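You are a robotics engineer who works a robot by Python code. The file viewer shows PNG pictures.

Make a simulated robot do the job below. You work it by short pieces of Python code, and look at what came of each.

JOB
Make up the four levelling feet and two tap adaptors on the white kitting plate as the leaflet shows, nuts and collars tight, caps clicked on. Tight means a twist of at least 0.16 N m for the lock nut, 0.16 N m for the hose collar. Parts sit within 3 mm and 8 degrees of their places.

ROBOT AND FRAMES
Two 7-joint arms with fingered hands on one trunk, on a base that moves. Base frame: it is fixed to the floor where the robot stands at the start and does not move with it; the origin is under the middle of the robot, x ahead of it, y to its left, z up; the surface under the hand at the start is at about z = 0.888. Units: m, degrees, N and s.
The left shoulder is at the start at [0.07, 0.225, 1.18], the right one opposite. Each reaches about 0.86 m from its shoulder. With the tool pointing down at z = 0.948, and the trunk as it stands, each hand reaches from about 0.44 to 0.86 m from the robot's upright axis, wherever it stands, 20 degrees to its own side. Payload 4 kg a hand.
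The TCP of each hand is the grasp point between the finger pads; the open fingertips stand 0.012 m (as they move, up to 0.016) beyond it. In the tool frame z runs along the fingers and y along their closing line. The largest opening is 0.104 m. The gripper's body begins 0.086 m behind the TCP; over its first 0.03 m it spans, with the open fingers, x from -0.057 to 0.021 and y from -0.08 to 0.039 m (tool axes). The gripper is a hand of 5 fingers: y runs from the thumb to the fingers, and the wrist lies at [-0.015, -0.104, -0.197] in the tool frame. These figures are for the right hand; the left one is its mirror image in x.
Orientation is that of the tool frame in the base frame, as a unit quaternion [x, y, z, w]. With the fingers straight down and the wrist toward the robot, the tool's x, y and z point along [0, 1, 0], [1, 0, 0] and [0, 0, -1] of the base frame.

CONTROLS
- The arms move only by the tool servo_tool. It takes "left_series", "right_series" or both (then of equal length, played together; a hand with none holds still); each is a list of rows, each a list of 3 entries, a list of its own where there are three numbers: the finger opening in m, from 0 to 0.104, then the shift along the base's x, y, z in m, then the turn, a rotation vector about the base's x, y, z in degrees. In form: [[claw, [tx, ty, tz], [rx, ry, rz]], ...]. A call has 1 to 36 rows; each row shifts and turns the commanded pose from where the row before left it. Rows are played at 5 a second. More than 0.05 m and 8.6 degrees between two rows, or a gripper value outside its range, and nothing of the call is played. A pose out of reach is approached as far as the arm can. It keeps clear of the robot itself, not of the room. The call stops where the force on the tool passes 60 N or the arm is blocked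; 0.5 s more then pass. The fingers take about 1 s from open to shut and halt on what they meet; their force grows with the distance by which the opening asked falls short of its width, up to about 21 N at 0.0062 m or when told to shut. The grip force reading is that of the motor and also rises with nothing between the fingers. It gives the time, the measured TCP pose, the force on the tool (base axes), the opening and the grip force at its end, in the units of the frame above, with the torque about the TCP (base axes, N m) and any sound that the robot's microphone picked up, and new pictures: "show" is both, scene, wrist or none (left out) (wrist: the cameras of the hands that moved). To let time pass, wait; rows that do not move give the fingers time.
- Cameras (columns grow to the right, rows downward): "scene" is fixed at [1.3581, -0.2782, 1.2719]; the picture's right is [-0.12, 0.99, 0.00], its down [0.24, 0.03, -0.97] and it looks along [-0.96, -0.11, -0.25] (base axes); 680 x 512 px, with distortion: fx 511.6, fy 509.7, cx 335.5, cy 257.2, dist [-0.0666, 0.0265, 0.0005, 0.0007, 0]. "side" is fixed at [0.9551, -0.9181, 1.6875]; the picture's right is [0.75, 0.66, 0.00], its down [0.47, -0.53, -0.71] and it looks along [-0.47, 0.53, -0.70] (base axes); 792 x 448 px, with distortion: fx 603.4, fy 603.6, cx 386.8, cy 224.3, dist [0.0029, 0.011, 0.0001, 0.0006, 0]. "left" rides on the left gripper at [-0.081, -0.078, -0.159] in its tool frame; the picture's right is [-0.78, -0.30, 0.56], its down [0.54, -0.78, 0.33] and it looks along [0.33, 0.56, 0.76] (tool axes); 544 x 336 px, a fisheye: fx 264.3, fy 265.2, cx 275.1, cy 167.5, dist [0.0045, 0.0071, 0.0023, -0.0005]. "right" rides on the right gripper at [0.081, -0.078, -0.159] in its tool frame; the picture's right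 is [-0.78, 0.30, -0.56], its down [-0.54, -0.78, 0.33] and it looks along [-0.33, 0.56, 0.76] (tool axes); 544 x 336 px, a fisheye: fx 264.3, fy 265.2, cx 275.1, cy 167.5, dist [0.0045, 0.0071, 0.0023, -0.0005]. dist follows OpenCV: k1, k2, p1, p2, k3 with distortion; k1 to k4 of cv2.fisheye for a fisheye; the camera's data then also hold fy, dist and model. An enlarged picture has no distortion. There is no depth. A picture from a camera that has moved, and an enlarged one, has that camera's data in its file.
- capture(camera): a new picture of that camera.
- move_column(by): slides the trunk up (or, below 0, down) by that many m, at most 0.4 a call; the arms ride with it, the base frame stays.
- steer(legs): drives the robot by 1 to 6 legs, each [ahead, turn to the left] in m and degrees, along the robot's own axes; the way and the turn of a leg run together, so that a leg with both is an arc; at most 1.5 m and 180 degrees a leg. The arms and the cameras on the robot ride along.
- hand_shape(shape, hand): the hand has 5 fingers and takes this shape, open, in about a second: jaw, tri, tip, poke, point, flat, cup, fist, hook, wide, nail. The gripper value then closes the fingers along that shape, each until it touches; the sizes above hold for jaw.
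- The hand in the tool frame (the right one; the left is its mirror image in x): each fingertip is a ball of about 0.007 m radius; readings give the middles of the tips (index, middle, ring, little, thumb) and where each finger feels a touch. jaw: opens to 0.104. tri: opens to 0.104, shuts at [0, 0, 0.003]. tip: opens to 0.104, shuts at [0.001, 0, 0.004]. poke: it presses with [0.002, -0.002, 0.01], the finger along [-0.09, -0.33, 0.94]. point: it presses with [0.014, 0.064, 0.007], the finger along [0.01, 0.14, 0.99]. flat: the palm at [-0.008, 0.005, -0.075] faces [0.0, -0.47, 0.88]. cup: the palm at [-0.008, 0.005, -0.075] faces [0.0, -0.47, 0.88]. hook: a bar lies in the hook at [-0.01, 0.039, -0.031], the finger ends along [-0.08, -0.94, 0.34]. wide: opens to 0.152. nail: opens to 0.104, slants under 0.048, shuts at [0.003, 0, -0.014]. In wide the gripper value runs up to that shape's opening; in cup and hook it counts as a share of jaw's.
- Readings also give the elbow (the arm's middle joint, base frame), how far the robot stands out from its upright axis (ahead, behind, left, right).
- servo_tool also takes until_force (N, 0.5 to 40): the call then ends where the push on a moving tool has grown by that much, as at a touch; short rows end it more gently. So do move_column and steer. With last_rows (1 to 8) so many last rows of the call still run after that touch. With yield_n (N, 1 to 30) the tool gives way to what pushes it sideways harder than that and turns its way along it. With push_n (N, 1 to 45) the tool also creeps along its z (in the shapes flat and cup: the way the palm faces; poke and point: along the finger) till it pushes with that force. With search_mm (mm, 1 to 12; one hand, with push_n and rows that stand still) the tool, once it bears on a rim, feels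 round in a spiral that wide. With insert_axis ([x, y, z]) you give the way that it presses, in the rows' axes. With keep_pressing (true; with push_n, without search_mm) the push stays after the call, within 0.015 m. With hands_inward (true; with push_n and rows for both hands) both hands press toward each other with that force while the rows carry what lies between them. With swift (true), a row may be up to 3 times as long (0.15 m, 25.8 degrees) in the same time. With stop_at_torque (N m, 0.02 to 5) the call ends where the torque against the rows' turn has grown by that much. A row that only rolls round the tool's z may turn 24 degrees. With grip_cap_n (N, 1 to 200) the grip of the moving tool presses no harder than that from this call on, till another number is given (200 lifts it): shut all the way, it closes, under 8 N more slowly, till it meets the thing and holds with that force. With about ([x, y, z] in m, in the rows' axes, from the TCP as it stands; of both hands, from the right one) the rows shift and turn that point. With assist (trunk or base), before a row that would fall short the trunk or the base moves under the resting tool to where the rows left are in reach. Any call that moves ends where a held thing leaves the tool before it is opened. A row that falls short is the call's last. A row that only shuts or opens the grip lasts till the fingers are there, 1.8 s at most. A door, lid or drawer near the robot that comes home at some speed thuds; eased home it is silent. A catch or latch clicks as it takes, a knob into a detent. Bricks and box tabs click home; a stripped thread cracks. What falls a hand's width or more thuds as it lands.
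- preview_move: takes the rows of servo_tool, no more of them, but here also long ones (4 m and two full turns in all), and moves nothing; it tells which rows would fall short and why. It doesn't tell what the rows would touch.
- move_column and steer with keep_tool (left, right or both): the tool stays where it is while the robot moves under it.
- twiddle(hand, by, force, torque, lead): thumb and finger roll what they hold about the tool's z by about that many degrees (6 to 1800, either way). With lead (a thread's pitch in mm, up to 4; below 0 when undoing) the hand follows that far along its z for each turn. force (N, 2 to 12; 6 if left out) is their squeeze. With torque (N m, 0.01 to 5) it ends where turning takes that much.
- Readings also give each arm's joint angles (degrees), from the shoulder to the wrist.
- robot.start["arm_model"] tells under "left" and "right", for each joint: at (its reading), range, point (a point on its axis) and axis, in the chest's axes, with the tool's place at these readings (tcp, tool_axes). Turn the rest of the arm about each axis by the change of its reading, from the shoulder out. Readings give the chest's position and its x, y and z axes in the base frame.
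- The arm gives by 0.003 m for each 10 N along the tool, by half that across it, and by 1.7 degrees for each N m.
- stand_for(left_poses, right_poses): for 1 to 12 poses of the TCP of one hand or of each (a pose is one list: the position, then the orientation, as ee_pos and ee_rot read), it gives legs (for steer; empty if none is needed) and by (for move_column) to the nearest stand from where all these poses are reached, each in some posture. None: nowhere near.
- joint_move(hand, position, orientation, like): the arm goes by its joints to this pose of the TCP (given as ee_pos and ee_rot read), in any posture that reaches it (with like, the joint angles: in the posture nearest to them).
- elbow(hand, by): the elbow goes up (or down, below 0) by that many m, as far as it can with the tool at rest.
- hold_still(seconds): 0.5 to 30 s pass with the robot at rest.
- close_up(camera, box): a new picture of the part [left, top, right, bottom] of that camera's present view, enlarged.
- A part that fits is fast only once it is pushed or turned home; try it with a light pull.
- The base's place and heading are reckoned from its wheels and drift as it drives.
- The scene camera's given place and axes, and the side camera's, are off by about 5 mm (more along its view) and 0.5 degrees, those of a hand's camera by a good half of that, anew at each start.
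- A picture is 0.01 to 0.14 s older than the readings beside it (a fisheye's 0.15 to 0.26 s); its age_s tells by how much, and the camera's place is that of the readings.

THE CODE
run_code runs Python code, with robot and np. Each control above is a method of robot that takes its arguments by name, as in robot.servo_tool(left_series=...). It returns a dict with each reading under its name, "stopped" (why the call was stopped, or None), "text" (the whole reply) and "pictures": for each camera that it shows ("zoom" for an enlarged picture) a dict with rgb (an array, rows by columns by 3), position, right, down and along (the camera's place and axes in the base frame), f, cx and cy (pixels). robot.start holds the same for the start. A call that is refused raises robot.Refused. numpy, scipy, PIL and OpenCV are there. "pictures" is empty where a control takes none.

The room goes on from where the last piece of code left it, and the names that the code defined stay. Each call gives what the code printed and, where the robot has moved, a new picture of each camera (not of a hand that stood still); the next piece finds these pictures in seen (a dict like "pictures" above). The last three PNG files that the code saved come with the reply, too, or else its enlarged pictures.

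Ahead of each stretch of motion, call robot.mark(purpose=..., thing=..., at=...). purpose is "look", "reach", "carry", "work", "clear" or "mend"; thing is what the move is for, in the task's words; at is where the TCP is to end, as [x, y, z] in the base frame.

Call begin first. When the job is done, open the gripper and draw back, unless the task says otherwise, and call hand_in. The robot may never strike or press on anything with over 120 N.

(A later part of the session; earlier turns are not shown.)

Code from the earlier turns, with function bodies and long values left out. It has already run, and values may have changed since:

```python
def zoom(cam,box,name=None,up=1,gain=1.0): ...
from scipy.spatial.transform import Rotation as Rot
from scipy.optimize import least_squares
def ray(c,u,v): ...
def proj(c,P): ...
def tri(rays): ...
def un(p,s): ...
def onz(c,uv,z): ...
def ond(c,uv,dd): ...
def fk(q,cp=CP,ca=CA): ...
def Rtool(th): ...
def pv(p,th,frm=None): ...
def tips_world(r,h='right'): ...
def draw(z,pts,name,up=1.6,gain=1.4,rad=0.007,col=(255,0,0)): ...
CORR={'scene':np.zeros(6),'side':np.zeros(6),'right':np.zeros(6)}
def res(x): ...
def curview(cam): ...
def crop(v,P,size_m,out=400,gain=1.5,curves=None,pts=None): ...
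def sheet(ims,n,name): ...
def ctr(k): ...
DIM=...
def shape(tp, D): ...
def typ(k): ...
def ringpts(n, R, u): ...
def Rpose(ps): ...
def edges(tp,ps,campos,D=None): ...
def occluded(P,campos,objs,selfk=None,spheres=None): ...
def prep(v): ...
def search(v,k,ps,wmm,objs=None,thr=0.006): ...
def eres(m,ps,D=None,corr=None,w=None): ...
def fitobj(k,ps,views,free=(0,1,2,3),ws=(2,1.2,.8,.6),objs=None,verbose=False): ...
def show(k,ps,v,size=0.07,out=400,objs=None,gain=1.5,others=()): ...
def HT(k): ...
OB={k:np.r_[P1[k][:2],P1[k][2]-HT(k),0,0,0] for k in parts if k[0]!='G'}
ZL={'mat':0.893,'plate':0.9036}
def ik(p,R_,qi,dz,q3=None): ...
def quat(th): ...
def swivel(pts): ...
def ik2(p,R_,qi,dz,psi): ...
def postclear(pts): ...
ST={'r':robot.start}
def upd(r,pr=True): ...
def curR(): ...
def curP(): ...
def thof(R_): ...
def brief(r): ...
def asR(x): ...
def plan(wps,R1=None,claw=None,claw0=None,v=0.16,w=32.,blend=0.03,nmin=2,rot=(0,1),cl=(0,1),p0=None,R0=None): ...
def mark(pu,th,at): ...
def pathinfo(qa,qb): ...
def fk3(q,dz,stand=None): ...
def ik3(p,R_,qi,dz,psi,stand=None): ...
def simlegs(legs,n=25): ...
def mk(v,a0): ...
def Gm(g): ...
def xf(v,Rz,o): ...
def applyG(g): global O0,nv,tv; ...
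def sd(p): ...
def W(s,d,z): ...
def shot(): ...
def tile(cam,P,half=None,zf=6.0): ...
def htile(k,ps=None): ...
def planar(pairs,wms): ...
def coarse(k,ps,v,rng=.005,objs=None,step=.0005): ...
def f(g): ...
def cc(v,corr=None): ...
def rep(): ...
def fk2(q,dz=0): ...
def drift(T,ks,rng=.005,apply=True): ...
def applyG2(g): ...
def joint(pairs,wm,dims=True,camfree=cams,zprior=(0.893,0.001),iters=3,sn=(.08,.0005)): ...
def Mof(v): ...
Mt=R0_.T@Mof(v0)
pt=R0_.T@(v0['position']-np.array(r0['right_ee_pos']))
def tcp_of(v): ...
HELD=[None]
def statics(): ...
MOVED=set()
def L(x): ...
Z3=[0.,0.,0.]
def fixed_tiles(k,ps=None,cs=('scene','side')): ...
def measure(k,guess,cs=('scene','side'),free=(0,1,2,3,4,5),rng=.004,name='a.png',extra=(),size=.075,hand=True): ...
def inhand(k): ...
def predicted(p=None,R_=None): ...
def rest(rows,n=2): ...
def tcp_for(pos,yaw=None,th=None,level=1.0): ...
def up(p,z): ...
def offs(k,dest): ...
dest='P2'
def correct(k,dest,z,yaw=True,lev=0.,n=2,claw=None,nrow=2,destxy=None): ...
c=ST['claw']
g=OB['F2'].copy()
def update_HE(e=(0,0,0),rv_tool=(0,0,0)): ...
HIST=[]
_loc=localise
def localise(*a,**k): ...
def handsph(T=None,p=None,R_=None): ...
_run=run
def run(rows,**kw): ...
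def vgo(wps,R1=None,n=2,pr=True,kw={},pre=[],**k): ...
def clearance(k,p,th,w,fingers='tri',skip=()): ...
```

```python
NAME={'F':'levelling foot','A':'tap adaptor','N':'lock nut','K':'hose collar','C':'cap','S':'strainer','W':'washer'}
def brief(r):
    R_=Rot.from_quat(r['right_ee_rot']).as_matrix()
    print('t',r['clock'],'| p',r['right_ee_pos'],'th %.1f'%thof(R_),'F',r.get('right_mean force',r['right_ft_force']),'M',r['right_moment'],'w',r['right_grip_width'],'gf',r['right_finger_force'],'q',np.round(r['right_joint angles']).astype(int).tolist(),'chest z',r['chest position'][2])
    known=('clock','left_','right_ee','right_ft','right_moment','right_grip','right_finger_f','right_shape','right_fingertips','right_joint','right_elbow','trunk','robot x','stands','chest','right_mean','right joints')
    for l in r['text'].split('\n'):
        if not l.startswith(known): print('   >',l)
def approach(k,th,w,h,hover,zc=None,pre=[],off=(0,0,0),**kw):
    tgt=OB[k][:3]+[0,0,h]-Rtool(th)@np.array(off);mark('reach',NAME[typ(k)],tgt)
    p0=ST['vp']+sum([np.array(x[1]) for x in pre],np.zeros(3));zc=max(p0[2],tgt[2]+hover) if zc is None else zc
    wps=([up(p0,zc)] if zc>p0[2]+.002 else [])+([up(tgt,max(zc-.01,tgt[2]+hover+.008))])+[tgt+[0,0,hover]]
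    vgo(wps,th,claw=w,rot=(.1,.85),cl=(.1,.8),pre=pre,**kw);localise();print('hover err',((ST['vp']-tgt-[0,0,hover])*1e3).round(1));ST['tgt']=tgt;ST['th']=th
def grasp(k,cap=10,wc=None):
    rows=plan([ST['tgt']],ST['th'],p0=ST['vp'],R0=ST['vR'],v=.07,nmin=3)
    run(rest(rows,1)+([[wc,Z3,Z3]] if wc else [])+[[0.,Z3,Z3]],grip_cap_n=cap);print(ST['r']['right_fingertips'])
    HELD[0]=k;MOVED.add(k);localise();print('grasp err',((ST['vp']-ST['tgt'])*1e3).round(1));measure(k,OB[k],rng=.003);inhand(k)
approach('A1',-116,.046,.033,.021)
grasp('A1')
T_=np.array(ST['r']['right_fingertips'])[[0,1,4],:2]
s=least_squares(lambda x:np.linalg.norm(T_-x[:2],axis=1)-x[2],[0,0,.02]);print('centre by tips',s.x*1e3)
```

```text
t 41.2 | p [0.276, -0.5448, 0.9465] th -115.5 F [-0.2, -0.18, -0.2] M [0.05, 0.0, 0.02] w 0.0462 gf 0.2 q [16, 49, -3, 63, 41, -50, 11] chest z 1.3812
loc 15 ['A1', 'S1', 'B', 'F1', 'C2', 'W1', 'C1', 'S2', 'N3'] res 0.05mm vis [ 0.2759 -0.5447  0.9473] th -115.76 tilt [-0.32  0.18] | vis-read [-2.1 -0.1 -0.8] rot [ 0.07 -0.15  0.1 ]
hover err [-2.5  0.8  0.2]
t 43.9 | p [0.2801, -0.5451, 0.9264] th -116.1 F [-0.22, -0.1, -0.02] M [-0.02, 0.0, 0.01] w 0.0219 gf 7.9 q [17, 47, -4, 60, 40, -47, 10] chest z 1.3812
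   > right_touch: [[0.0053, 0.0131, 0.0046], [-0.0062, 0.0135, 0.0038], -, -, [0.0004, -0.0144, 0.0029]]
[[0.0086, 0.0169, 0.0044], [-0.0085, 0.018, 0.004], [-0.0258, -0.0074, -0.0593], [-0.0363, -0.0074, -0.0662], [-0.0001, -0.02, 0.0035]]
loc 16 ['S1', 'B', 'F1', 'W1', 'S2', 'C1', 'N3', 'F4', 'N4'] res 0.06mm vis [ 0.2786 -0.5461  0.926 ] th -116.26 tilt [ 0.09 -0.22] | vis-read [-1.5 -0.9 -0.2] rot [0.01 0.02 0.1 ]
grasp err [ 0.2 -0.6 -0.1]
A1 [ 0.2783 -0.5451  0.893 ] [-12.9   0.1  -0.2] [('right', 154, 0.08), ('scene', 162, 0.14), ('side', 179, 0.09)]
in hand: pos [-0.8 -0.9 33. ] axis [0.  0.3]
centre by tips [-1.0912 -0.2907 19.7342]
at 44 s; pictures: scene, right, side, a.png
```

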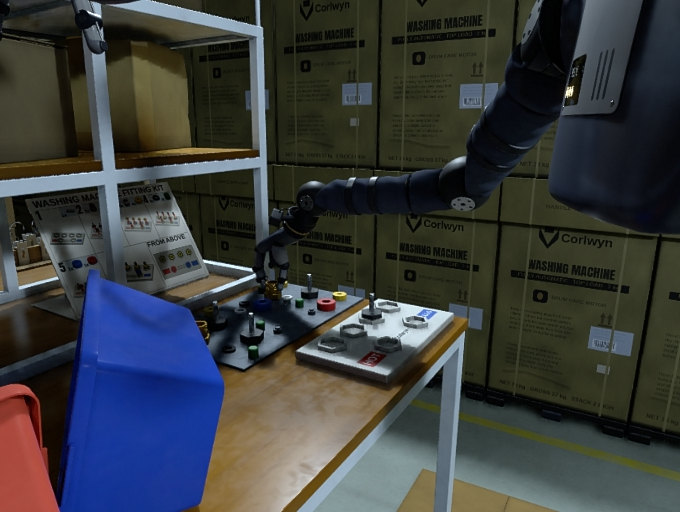

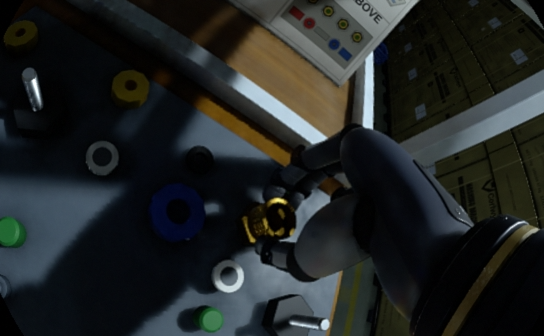

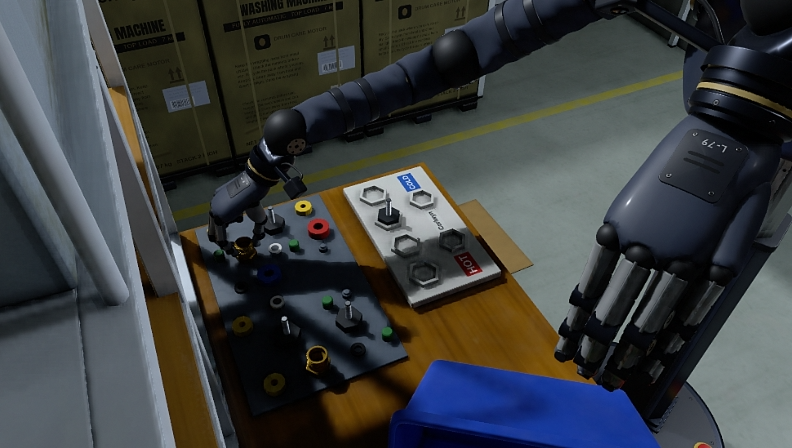

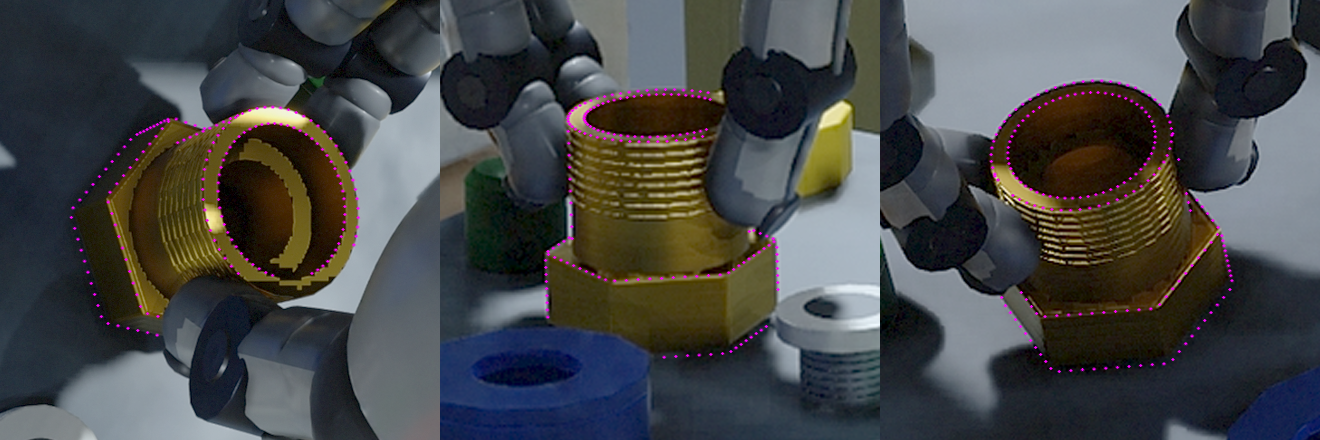

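```python
def carry(k,dest,z,th,zc,yaw=True,level=0.,via=[],**kw):
    pT,RT=tcp_for(up(OB[dest],z),OB[dest][3] if yaw else None,th,level=level)
    mark('carry',NAME[typ(k)],pT-[0,0,.008])
    vgo([up(ST['vp'],zc)]+via+[up(pT,max(zc,pT[2]+.01)),pT],RT,rot=(.15,.85),**kw)
    localise();measure(k,predicted(),extra=[dest]);inhand(k);offs(k,dest)
carry('A1','Q1',.9155,-98,1.0,v=.18)
```

```text
t 48.2 | p [0.4268, -0.2364, 0.9473] th -97.3 F [-0.16, -0.01, -1.56] M [0.01, -0.01, 0.0] w 0.0234 gf 10.2 q [-50, 18, 42, 123, 51, -52, -17] chest z 1.3811
   > right_touch: [[0.0053, 0.0119, 0.0038], [-0.006, 0.0143, 0.002], -, -, [0.0002, -0.0143, 0.0029]]
loc 17 ['Q1', 'F2', 'Q2', 'P3', 'P2', 'P4', 'R', 'F1', 'S1'] res 0.07mm vis [ 0.4259 -0.2358  0.9477] th -97.46 tilt [ 0.21 -0.  ] | vis-read [-1.1 -0.7 -1.2] rot [-0.08 -0.04  0.07]
A1 [ 0.4247 -0.2346  0.9147] [5.9 0.7 1.3] [('right', 174, 0.12), ('scene', 199, 0.1), ('side', 145, 0.12)]
in hand: pos [-1.5 -1.  33. ] axis [1.5 0.5]
offset to Q1 xy mm [1.47 1.11] z 0.9147 yaw 0.1 tilt [0.7 1.3]
at 48 s; pictures: scene, right, side, a.png
```

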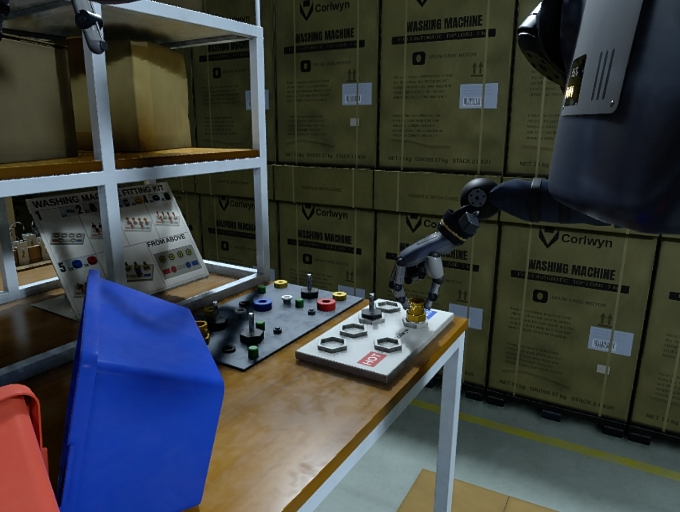

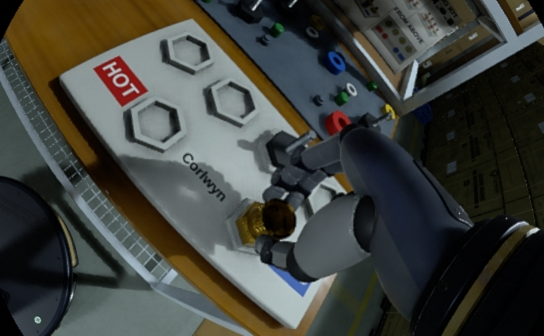

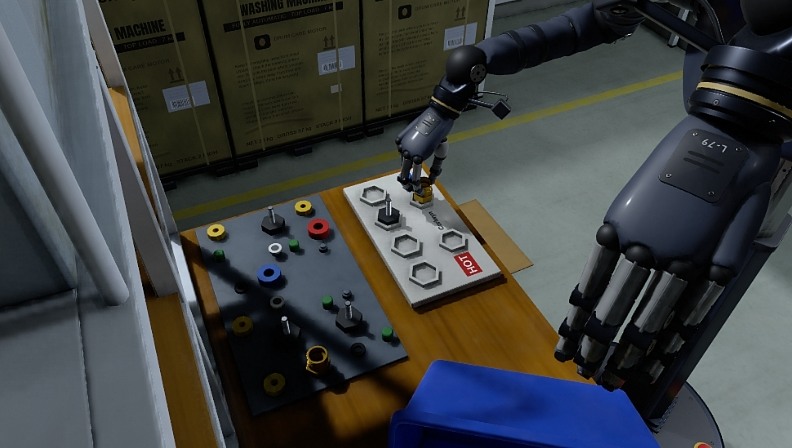

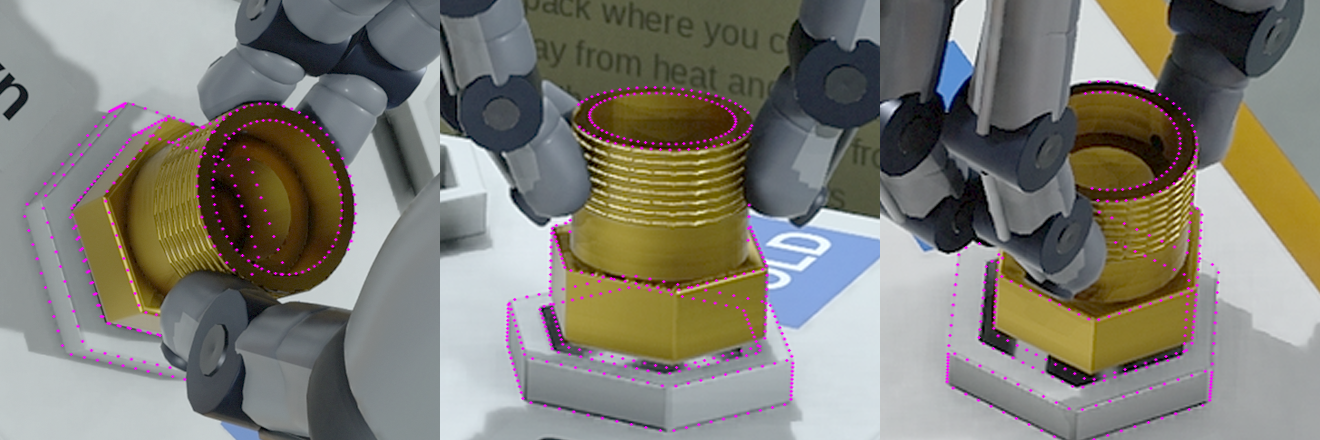

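```python
def insert(k,dest,z0,depth,f=3,yaw=True,lev=.7,step=.0015,destxy=None,name='a.png'):
    rows,p1,R1=correct(k,dest,z0,yaw=yaw,lev=lev,destxy=destxy);c=ST['claw']
    n=int(np.ceil(depth/step));r=run(rest(rows,1)+[[c,[0,0,-depth/n],Z3]]*n+[[c,Z3,Z3]],until_force=f)
    localise();measure(k,predicted(),extra=[dest],rng=.003,name=name);inhand(k);offs(k,dest);return r
insert('A1','Q1',.9143,.0115)
```

```text
t 51.1 | p [0.4234, -0.2373, 0.9388] th -97.3 F [0.1, 0.1, -0.6] M [-0.01, -0.02, 0.02] w 0.021 gf 9.9 q [-50, 18, 41, 121, 52, -51, -18] chest z 1.3811
   > right_touch: [[0.0059, 0.0127, 0.0039], [-0.0064, 0.0119, 0.0043], -, -, [0.0004, -0.0148, 0.0032]]
   > stopped in row 12 (right hand): the force on the tool changed by as much as was asked; the commanded pose now lies on the row's line, as far along as the tool got
loc 18 ['Q1', 'F2', 'Q2', 'P2', 'P3', 'P4', 'R', 'F1', 'S1'] res 0.06mm vis [ 0.4238 -0.237   0.9388] th -97.49 tilt [ 0.73 -0.42] | vis-read [-2.8 -0.6 -1.2] rot [-0.03  0.03 -0.  ]
A1 [ 0.4234 -0.2363  0.9052] [ 6.2  0.3 -0.7] [('right', 139, 0.11), ('scene', 163, 0.08), ('side', 120, 0.1)]
in hand: pos [-0.9 -0.8 33.6] axis [0.1 0.7]
offset to Q1 xy mm [ 0.2  -0.64] z 0.9052 yaw 0.4 tilt [ 0.3 -0.7]
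at 51 s; pictures: scene, right, side, a.png
```

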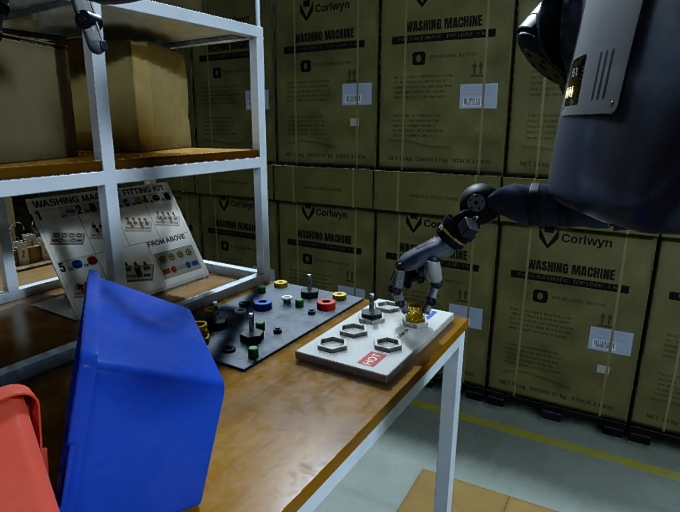

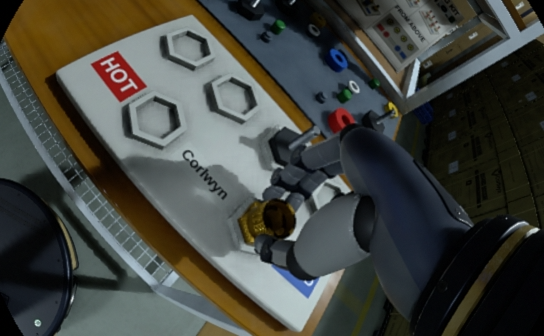

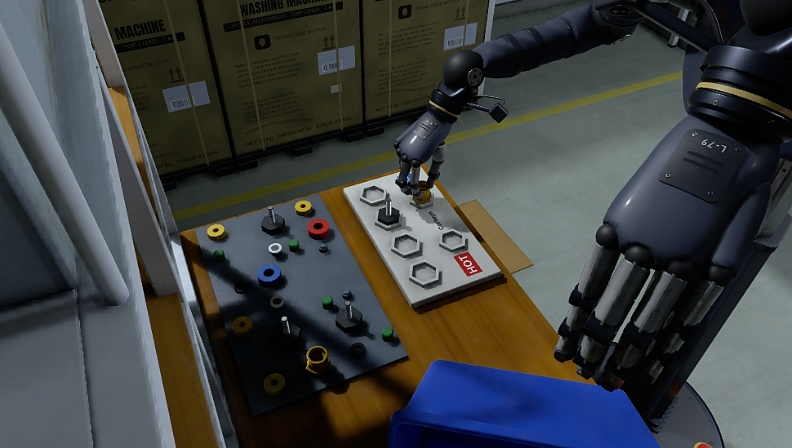

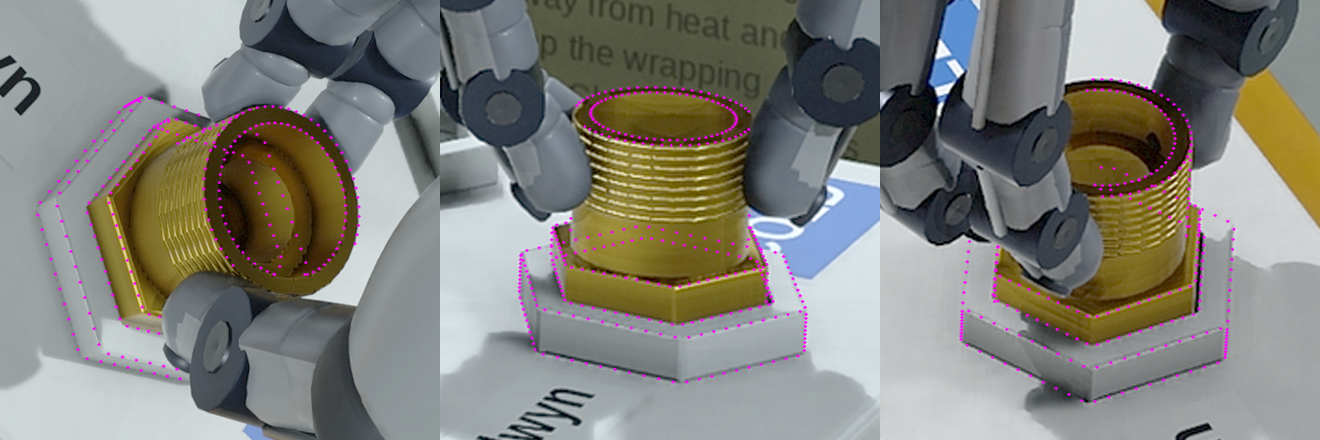

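```python
def release(k,w,z,wmid=None):
    mark('clear',NAME[typ(k)],up(ST['vp'],z));p0=ST['vp'].copy();R0=ST['vR'].copy()
    pre=[[wmid or w,[0,0,.0003],Z3],[w,[0,0,.0003],Z3],[w,[0,0,.001],Z3]]
    run(pre+plan([up(p0,z)],p0=p0+[0,0,.0016],R0=R0,v=.14,claw0=w),pr=False);HELD[0]=None
    ST['vp'],ST['vR']=up(p0,z),R0;print('released',ST['r']['stopped'],[l for l in ST['r']['text'].split('\n') if 'sound' in l or 'heard' in l])
def check(k,dest,z,name=None,hand=False,free=(0,1,2,3,4,5)):
    g=OB[k].copy();g[2]=z;g[4:]=0;measure(k,g,extra=[dest],rng=.002,name=name,hand=hand,free=free);offs(k,dest);MOVED.discard(k)
def flat_th(k,near): return (np.degrees(OB[k][3])+30-near+30)%60-30+near
release('A1',.046,.982,.036)
check('A1','Q1',ZL['plate'])
approach('F1',flat_th('F1',-85),.052,.0175,.02,off=(0,0,0))
grasp('F1',wc=.043)
```

```text
released None []
A1 [ 0.4232 -0.2363  0.9049] [ 5.9 -0.  -0.1] [('scene', 190, 0.04), ('side', 168, 0.09)]
offset to Q1 xy mm [-0.03 -0.58] z 0.9049 yaw 0.1 tilt [-0.  -0.1]
t 57.4 | p [0.2582, -0.4649, 0.9289] th -84.7 F [-0.15, -0.08, -0.08] M [0.03, -0.02, -0.01] w 0.0508 gf 0.1 q [4, 51, 13, 59, 74, -55, -46] chest z 1.3811
loc 19 ['F1', 'S1', 'N1', 'R', 'C1', 'N2', 'B', 'S2', 'W1'] res 0.05mm vis [ 0.2583 -0.4652  0.9291] th -84.87 tilt [-0.07  0.19] | vis-read [-1.7 -0.6 -1. ] rot [ 0. -0. -0.]
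hover err [-0.3  0.4 -1.5]
t 59.9 | p [0.2575, -0.466, 0.9104] th -85.0 F [0.18, 0.1, 0.13] M [0.01, 0.0, 0.03] w 0.0345 gf 10.2 q [6, 49, 12, 55, 74, -53, -49] chest z 1.3811
   > right_touch: [[0.008, 0.0203, 0.004], [-0.0088, 0.02, 0.0038], -, -, [-0.0002, -0.018, 0.003]]
[[0.0074, 0.0248, 0.004], [-0.0096, 0.0247, 0.0039], [-0.0252, -0.0075, -0.0603], [-0.0363, -0.007, -0.0667], [-0.0003, -0.0242, 0.0027]]
loc 20 ['S1', 'N1', 'R', 'C1', 'N2', 'B', 'S2', 'W1', 'C2'] res 0.04mm vis [ 0.2577 -0.4662  0.9109] th -84.89 tilt [-0.08 -0.31] | vis-read [-1.8 -0.8 -0.4] rot [0.03 0.03 0.07]
grasp err [-0.9 -0.6  0.3]
F1 [ 0.2589 -0.4672  0.8931] [ 4.9  0.  -0. ] [('right', 130, 0.06), ('scene', 155, 0.16), ('side', 143, 0.14)]
in hand: pos [ 1.1  1.  17.7] axis [-0.1  0.3]
at 60 s; pictures: scene, right, side, a.png
```

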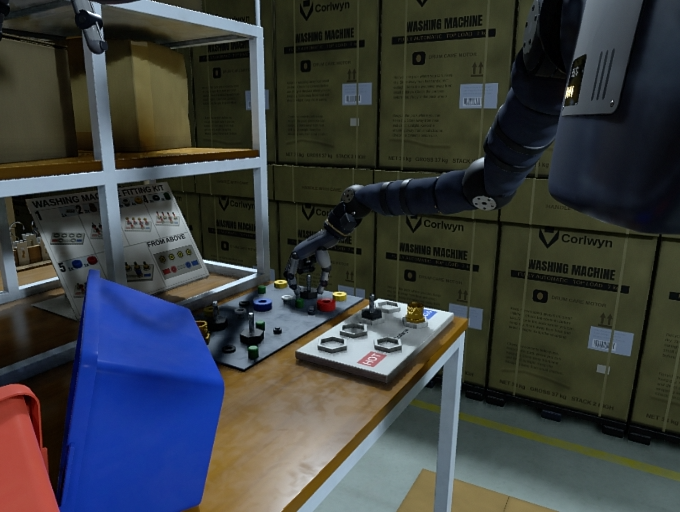

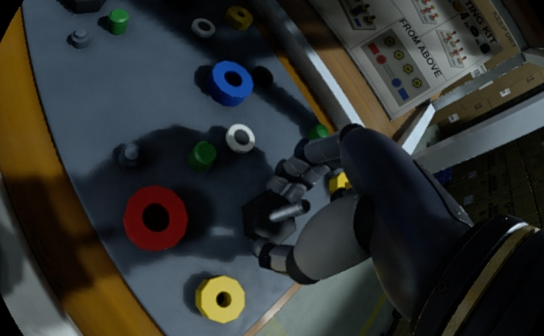

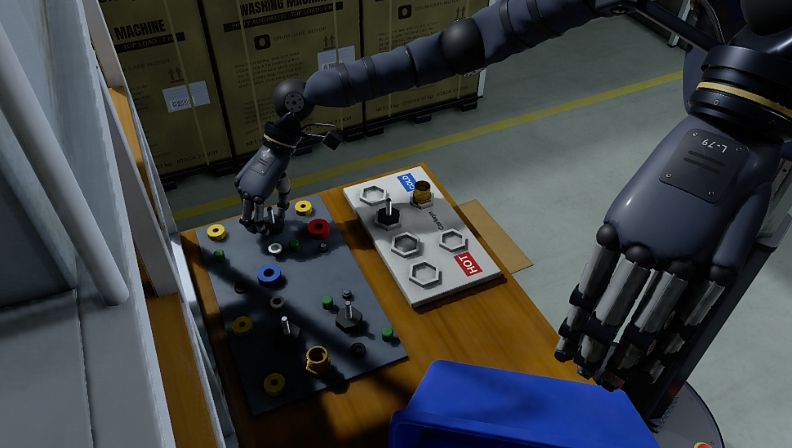

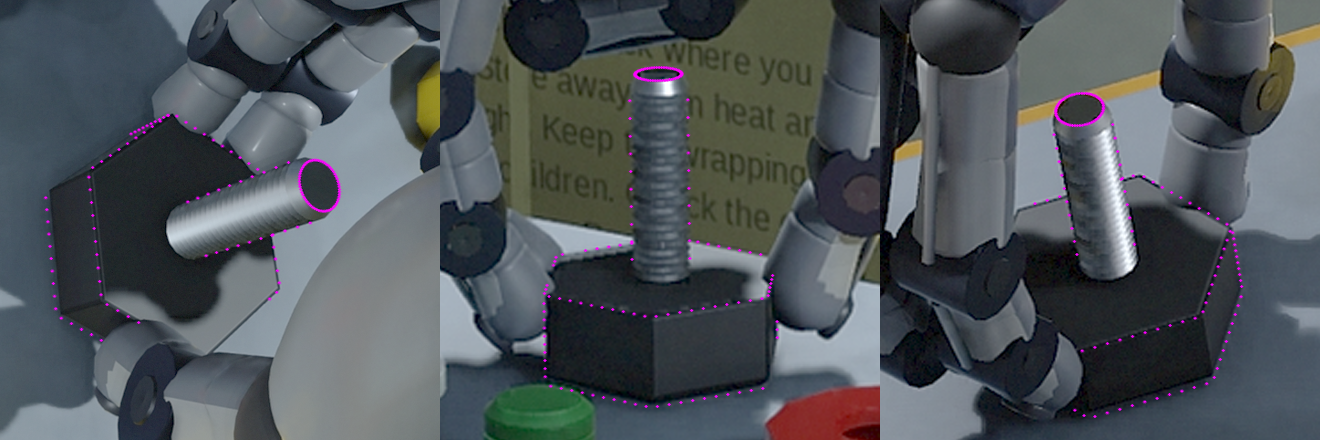

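```python
carry('F1','P1',.916,-84,.948,v=.16)
if OB['F1'][2]>.9135 and np.linalg.norm(OB['F1'][:2]-OB['P1'][:2])<.006: insert('F1','P1',.9143,.008)
```

```text
t 63.0 | p [0.3479, -0.287, 0.9339] th -83.9 F [0.12, -0.6, -0.41] M [-0.02, 0.02, -0.04] w 0.0341 gf 9.9 q [-42, 36, 41, 101, 72, -53, -38] chest z 1.3811
   > right_touch: [[0.0091, 0.0185, 0.0043], [-0.0075, 0.0192, 0.004], -, -, [0.0003, -0.0182, 0.0037]]
loc 21 ['P1', 'F2', 'P2', 'A1', 'Q1', 'P3', 'R', 'Q2', 'N1'] res 0.07mm vis [ 0.3465 -0.287   0.9339] th -84.04 tilt [0.29 0.29] | vis-read [-0.8 -1.2 -1.9] rot [-0.01 -0.13 -0.  ]
F1 [ 0.348  -0.2865  0.916 ] [ 6.3  0.5 -0.4] [('right', 134, 0.06), ('scene', 150, 0.15), ('side', 84, 0.07)]
in hand: pos [ 1.5 -0.2 17.9] axis [-0.2  0.2]
offset to P1 xy mm [1.55 2.46] z 0.9160 yaw 0.6 tilt [ 0.5 -0.4]
t 65.5 | p [0.3453, -0.2901, 0.9281] th -84.4 F [0.7, 0.4, -0.8] M [-0.01, -0.04, 0.03] w 0.0341 gf 10.3 q [-41, 36, 40, 100, 72, -52, -38] chest z 1.3811
   > right_touch: [[0.0089, 0.0186, 0.0038], [-0.0083, 0.0187, 0.0038], -, -, [0.001, -0.0191, 0.0026]]
   > stopped in row 10 (right hand): the force on the tool changed by as much as was asked; the commanded pose now lies on the row's line, as far along as the tool got
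loc 22 ['P1', 'F2', 'P2', 'A1', 'Q1', 'P3', 'R', 'Q2', 'N1'] res 0.07mm vis [ 0.3446 -0.2899  0.9272] th -84.53 tilt [-0.06 -0.28] | vis-read [-1.1 -0.4 -0.9] rot [-0.16 -0.02  0.01]
F1 [ 0.3463 -0.2896  0.9091] [ 5.7 -0.1 -0.9] [('right', 120, 0.05), ('scene', 122, 0.11), ('side', 79, 0.12)]
in hand: pos [ 1.7 -0.3 18. ] axis [-1.   0.1]
offset to P1 xy mm [-0.21 -0.58] z 0.9091 yaw -0.0 tilt [-0.1 -0.9]
at 65 s; pictures: scene, right, side, a.png
```

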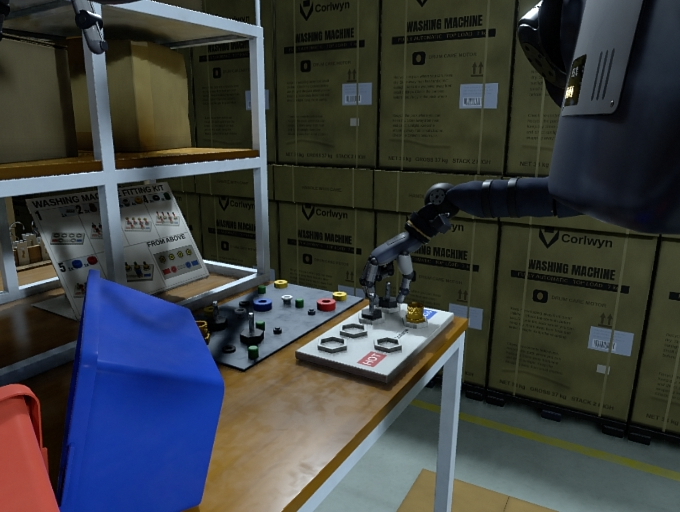

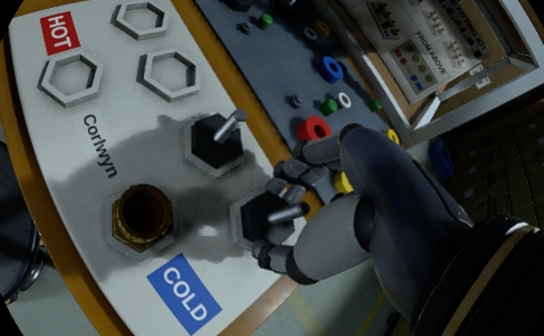

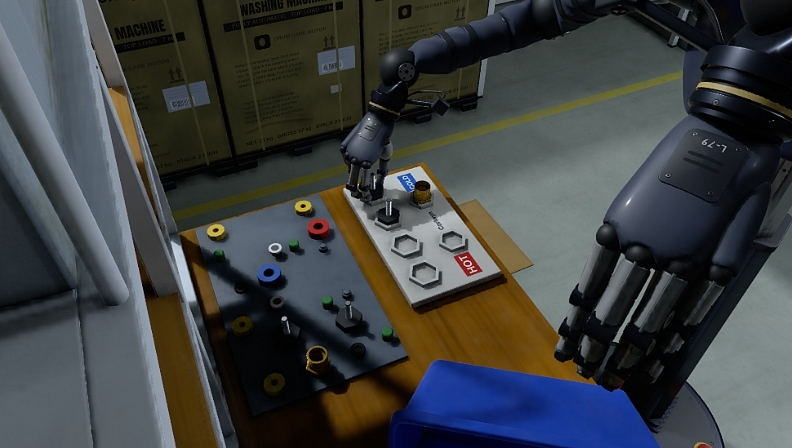

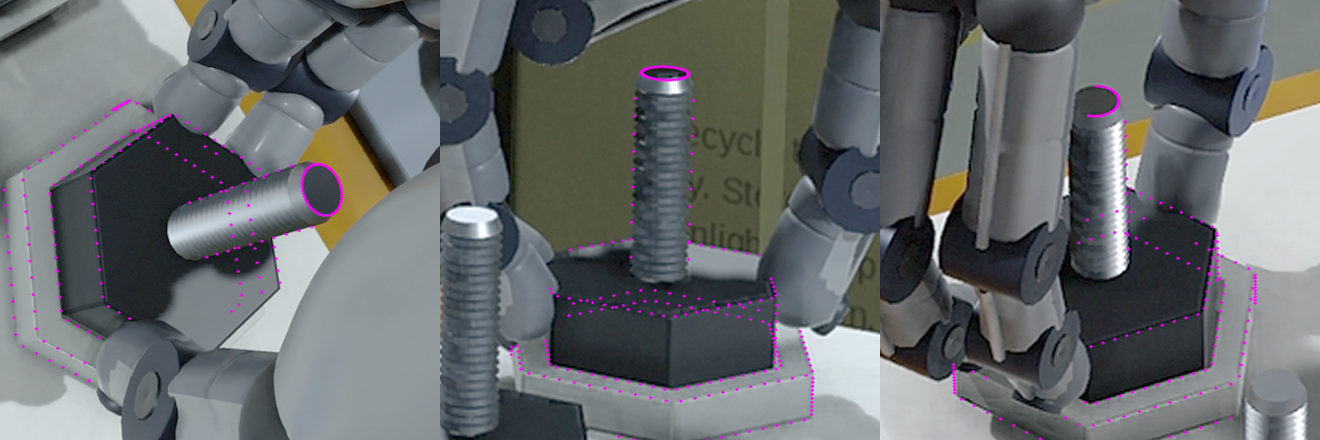

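```python
release('F1',.052,.982,.044)
check('F1','P1',ZL['plate'])
assert abs(OB['F1'][2]-ZL['plate'])<.001
approach('F4',flat_th('F4',-85),.052,.0175,.02,off=(0,0,0),v=.18)
grasp('F4',wc=.043)
```

```text
released None []
F1 [ 0.3462 -0.2896  0.905 ] [ 5.8 -0.1 -0.1] [('scene', 143, 0.07), ('side', 140, 0.06)]
offset to P1 xy mm [-0.25 -0.59] z 0.9050 yaw 0.1 tilt [-0.1 -0.1]
t 71.8 | p [0.4608, -0.6113, 0.9313] th -86.2 F [0.2, -0.51, -0.01] M [-0.01, 0.01, -0.01] w 0.0514 gf 0.0 q [24, 36, -10, 68, 42, -54, -10] chest z 1.3811
loc 23 ['F4', 'S2', 'A2', 'N4', 'F3', 'C3', 'W2', 'W1', 'B'] res 0.05mm vis [ 0.4605 -0.6125  0.9316] th -86.37 tilt [-0.26  0.14] | vis-read [-1.6 -1.5  0.3] rot [ 0.06  0.03 -0.04]
hover err [-0.3 -0.8  1. ]
t 74.1 | p [0.462, -0.6117, 0.9095] th -86.2 F [-0.17, -0.16, 0.14] M [-0.01, -0.02, 0.0] w 0.0344 gf 10.6 q [24, 34, -10, 65, 43, -51, -12] chest z 1.3811
   > right_touch: [[0.0087, 0.0194, 0.0038], [-0.0076, 0.0181, 0.0045], -, -, [0.0, -0.0197, 0.0029]]
[[0.0089, 0.0236, 0.0044], [-0.0075, 0.0252, 0.0041], [-0.0251, -0.0078, -0.0573], [-0.0356, -0.0088, -0.0625], [0.0, -0.0254, 0.003]]
loc 24 ['S2', 'A2', 'N4', 'F3', 'W2', 'C3', 'W1', 'C4', 'C2'] res 0.05mm vis [ 0.4614 -0.6127  0.9105] th -86.40 tilt [-0.25 -0.02] | vis-read [-1.4 -2.8 -0.1] rot [-0.07  0.46 -0.07]
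grasp err [ 0.7 -1.  -0.1]
F4 [ 0.4608 -0.6119  0.8932] [64.2  0.1 -0. ] [('right', 125, 0.1), ('scene', 139, 0.14), ('side', 128, 0.15)]
in hand: pos [-0.5 -0.8 17.3] axis [-0.3  0.1]
at 74 s; pictures: scene, right, side, a.png
```

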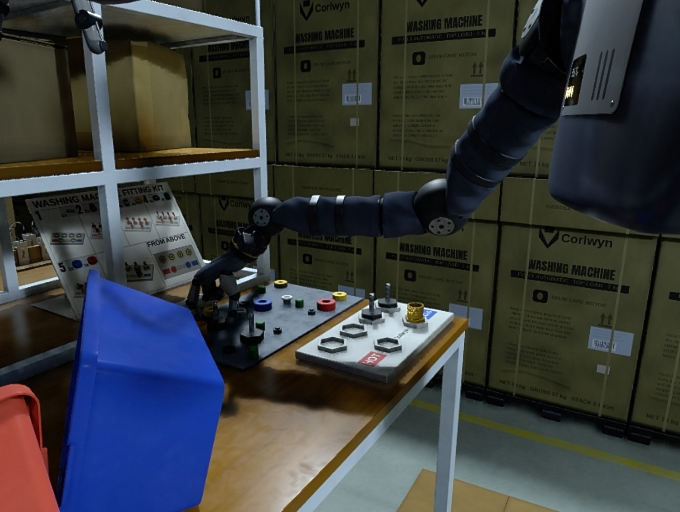

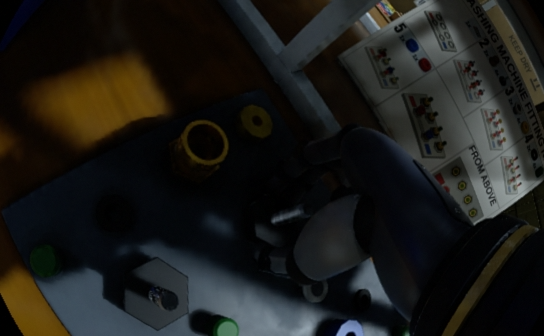

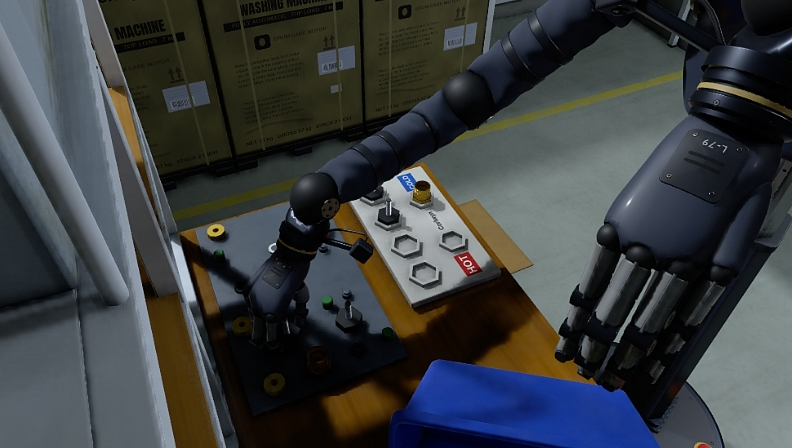

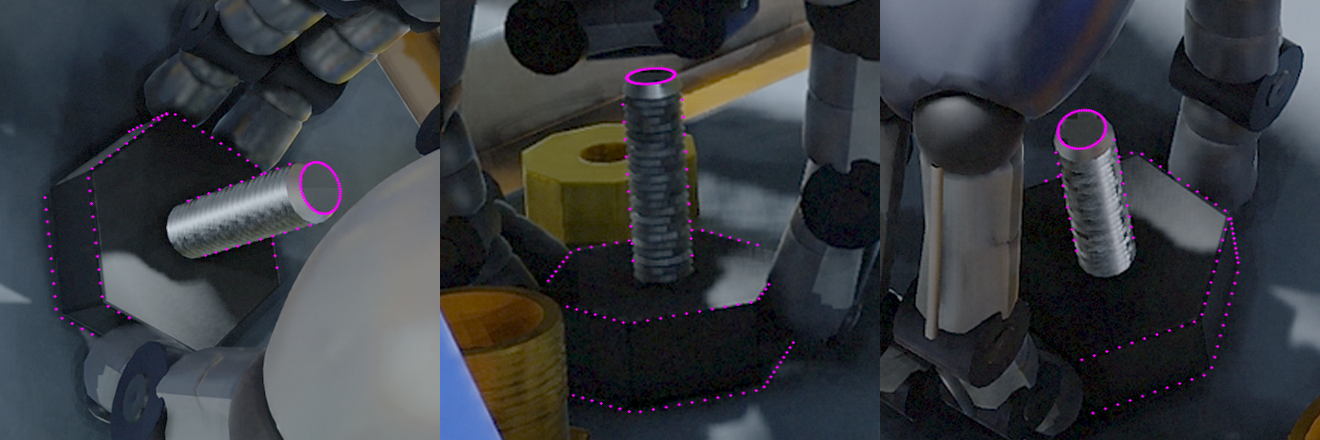

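```python
zoom('right',[370,0,544,210],'leaf2.png',2.0,1.6)
BIAS=np.array([-.0010,-.0016,0])
def carry(k,dest,z,th,zc,yaw=True,level=0.,via=[],name='a.png',**kw):
    pT,RT=tcp_for(up(OB[dest],z),OB[dest][3] if yaw else None,th,level=level)
    mark('carry',NAME[typ(k)],pT-[0,0,.008]);pT=pT+BIAS
    vgo([up(ST['vp'],zc)]+via+[up(pT,max(zc,pT[2]+.01)),pT],RT,rot=(.15,.85),**kw)
    localise();measure(k,predicted(),extra=[dest],name=name);inhand(k);offs(k,dest)
carry('F4','P3',.916,-84,.955,via=[W(.63,-.28,.955)],v=.17)
if OB['F4'][2]>.9135 and np.linalg.norm(OB['F4'][:2]-OB['P3'][:2])<.006: insert('F4','P3',.9143,.008)
```

```text
t 77.4 | p [0.4787, -0.3486, 0.9346] th -85.1 F [-0.44, -0.03, -0.82] M [0.02, 0.0, 0.02] w 0.0352 gf 9.9 q [-37, 39, 20, 117, 44, -49, -2] chest z 1.3796
   > right_touch: [[0.0076, 0.0192, 0.0038], [-0.0093, 0.0192, 0.0034], -, -, [-0.001, -0.0185, 0.0026]]
loc 25 ['P3', 'P4', 'F2', 'Q2', 'P2', 'F3', 'S2', 'C3', 'C4'] res 0.06mm vis [ 0.4785 -0.3495  0.9341] th -85.21 tilt [0.3  0.04] | vis-read [-1.  -1.1 -1.1] rot [ 0.01 -0.12 -0.05]
F4 [ 0.4774 -0.3496  0.9175] [66.   0.1 -0.7] [('right', 122, 0.06), ('scene', 150, 0.18), ('side', 50, 0.13)]
in hand: pos [-1.1  0.1 16.6] axis [-0.4  0. ]
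offset to P3 xy mm [-0.42 -1.41] z 0.9175 yaw 0.2 tilt [ 0.1 -0.7]
t 79.9 | p [0.4794, -0.3483, 0.9241] th -85.0 F [-0.3, 0.6, 0.0] M [-0.07, -0.02, 0.0] w 0.035 gf 9.7 q [-37, 39, 19, 116, 43, -48, -2] chest z 1.3796
   > right_touch: [[0.0093, 0.0194, 0.0057], [-0.0096, 0.0188, 0.0028], -, -, [-0.0014, -0.0194, 0.0028]]
   > stopped in row 10 (right hand): the force on the tool changed by as much as was asked; the commanded pose now lies on the row's line, as far along as the tool got
loc 26 ['P3', 'P4', 'F2', 'Q2', 'P2', 'F3', 'S2', 'C3', 'C4'] res 0.06mm vis [ 0.4785 -0.3483  0.9254] th -85.17 tilt [-0.19 -0.16] | vis-read [-1.5 -0.3 -1.1] rot [ 0.07 -0.06 -0.  ]
F4 [ 0.4773 -0.3484  0.9086] [65.9 -0.2 -0.8] [('right', 122, 0.05), ('scene', 127, 0.12), ('side', 43, 0.09)]
in hand: pos [-1.1 -0.  16.8] axis [-1.  -0.1]
offset to P3 xy mm [-0.55 -0.2 ] z 0.9086 yaw 0.1 tilt [-0.2 -0.8]
at 80 s; pictures: scene, right, side, leaf2.png, a.png
```

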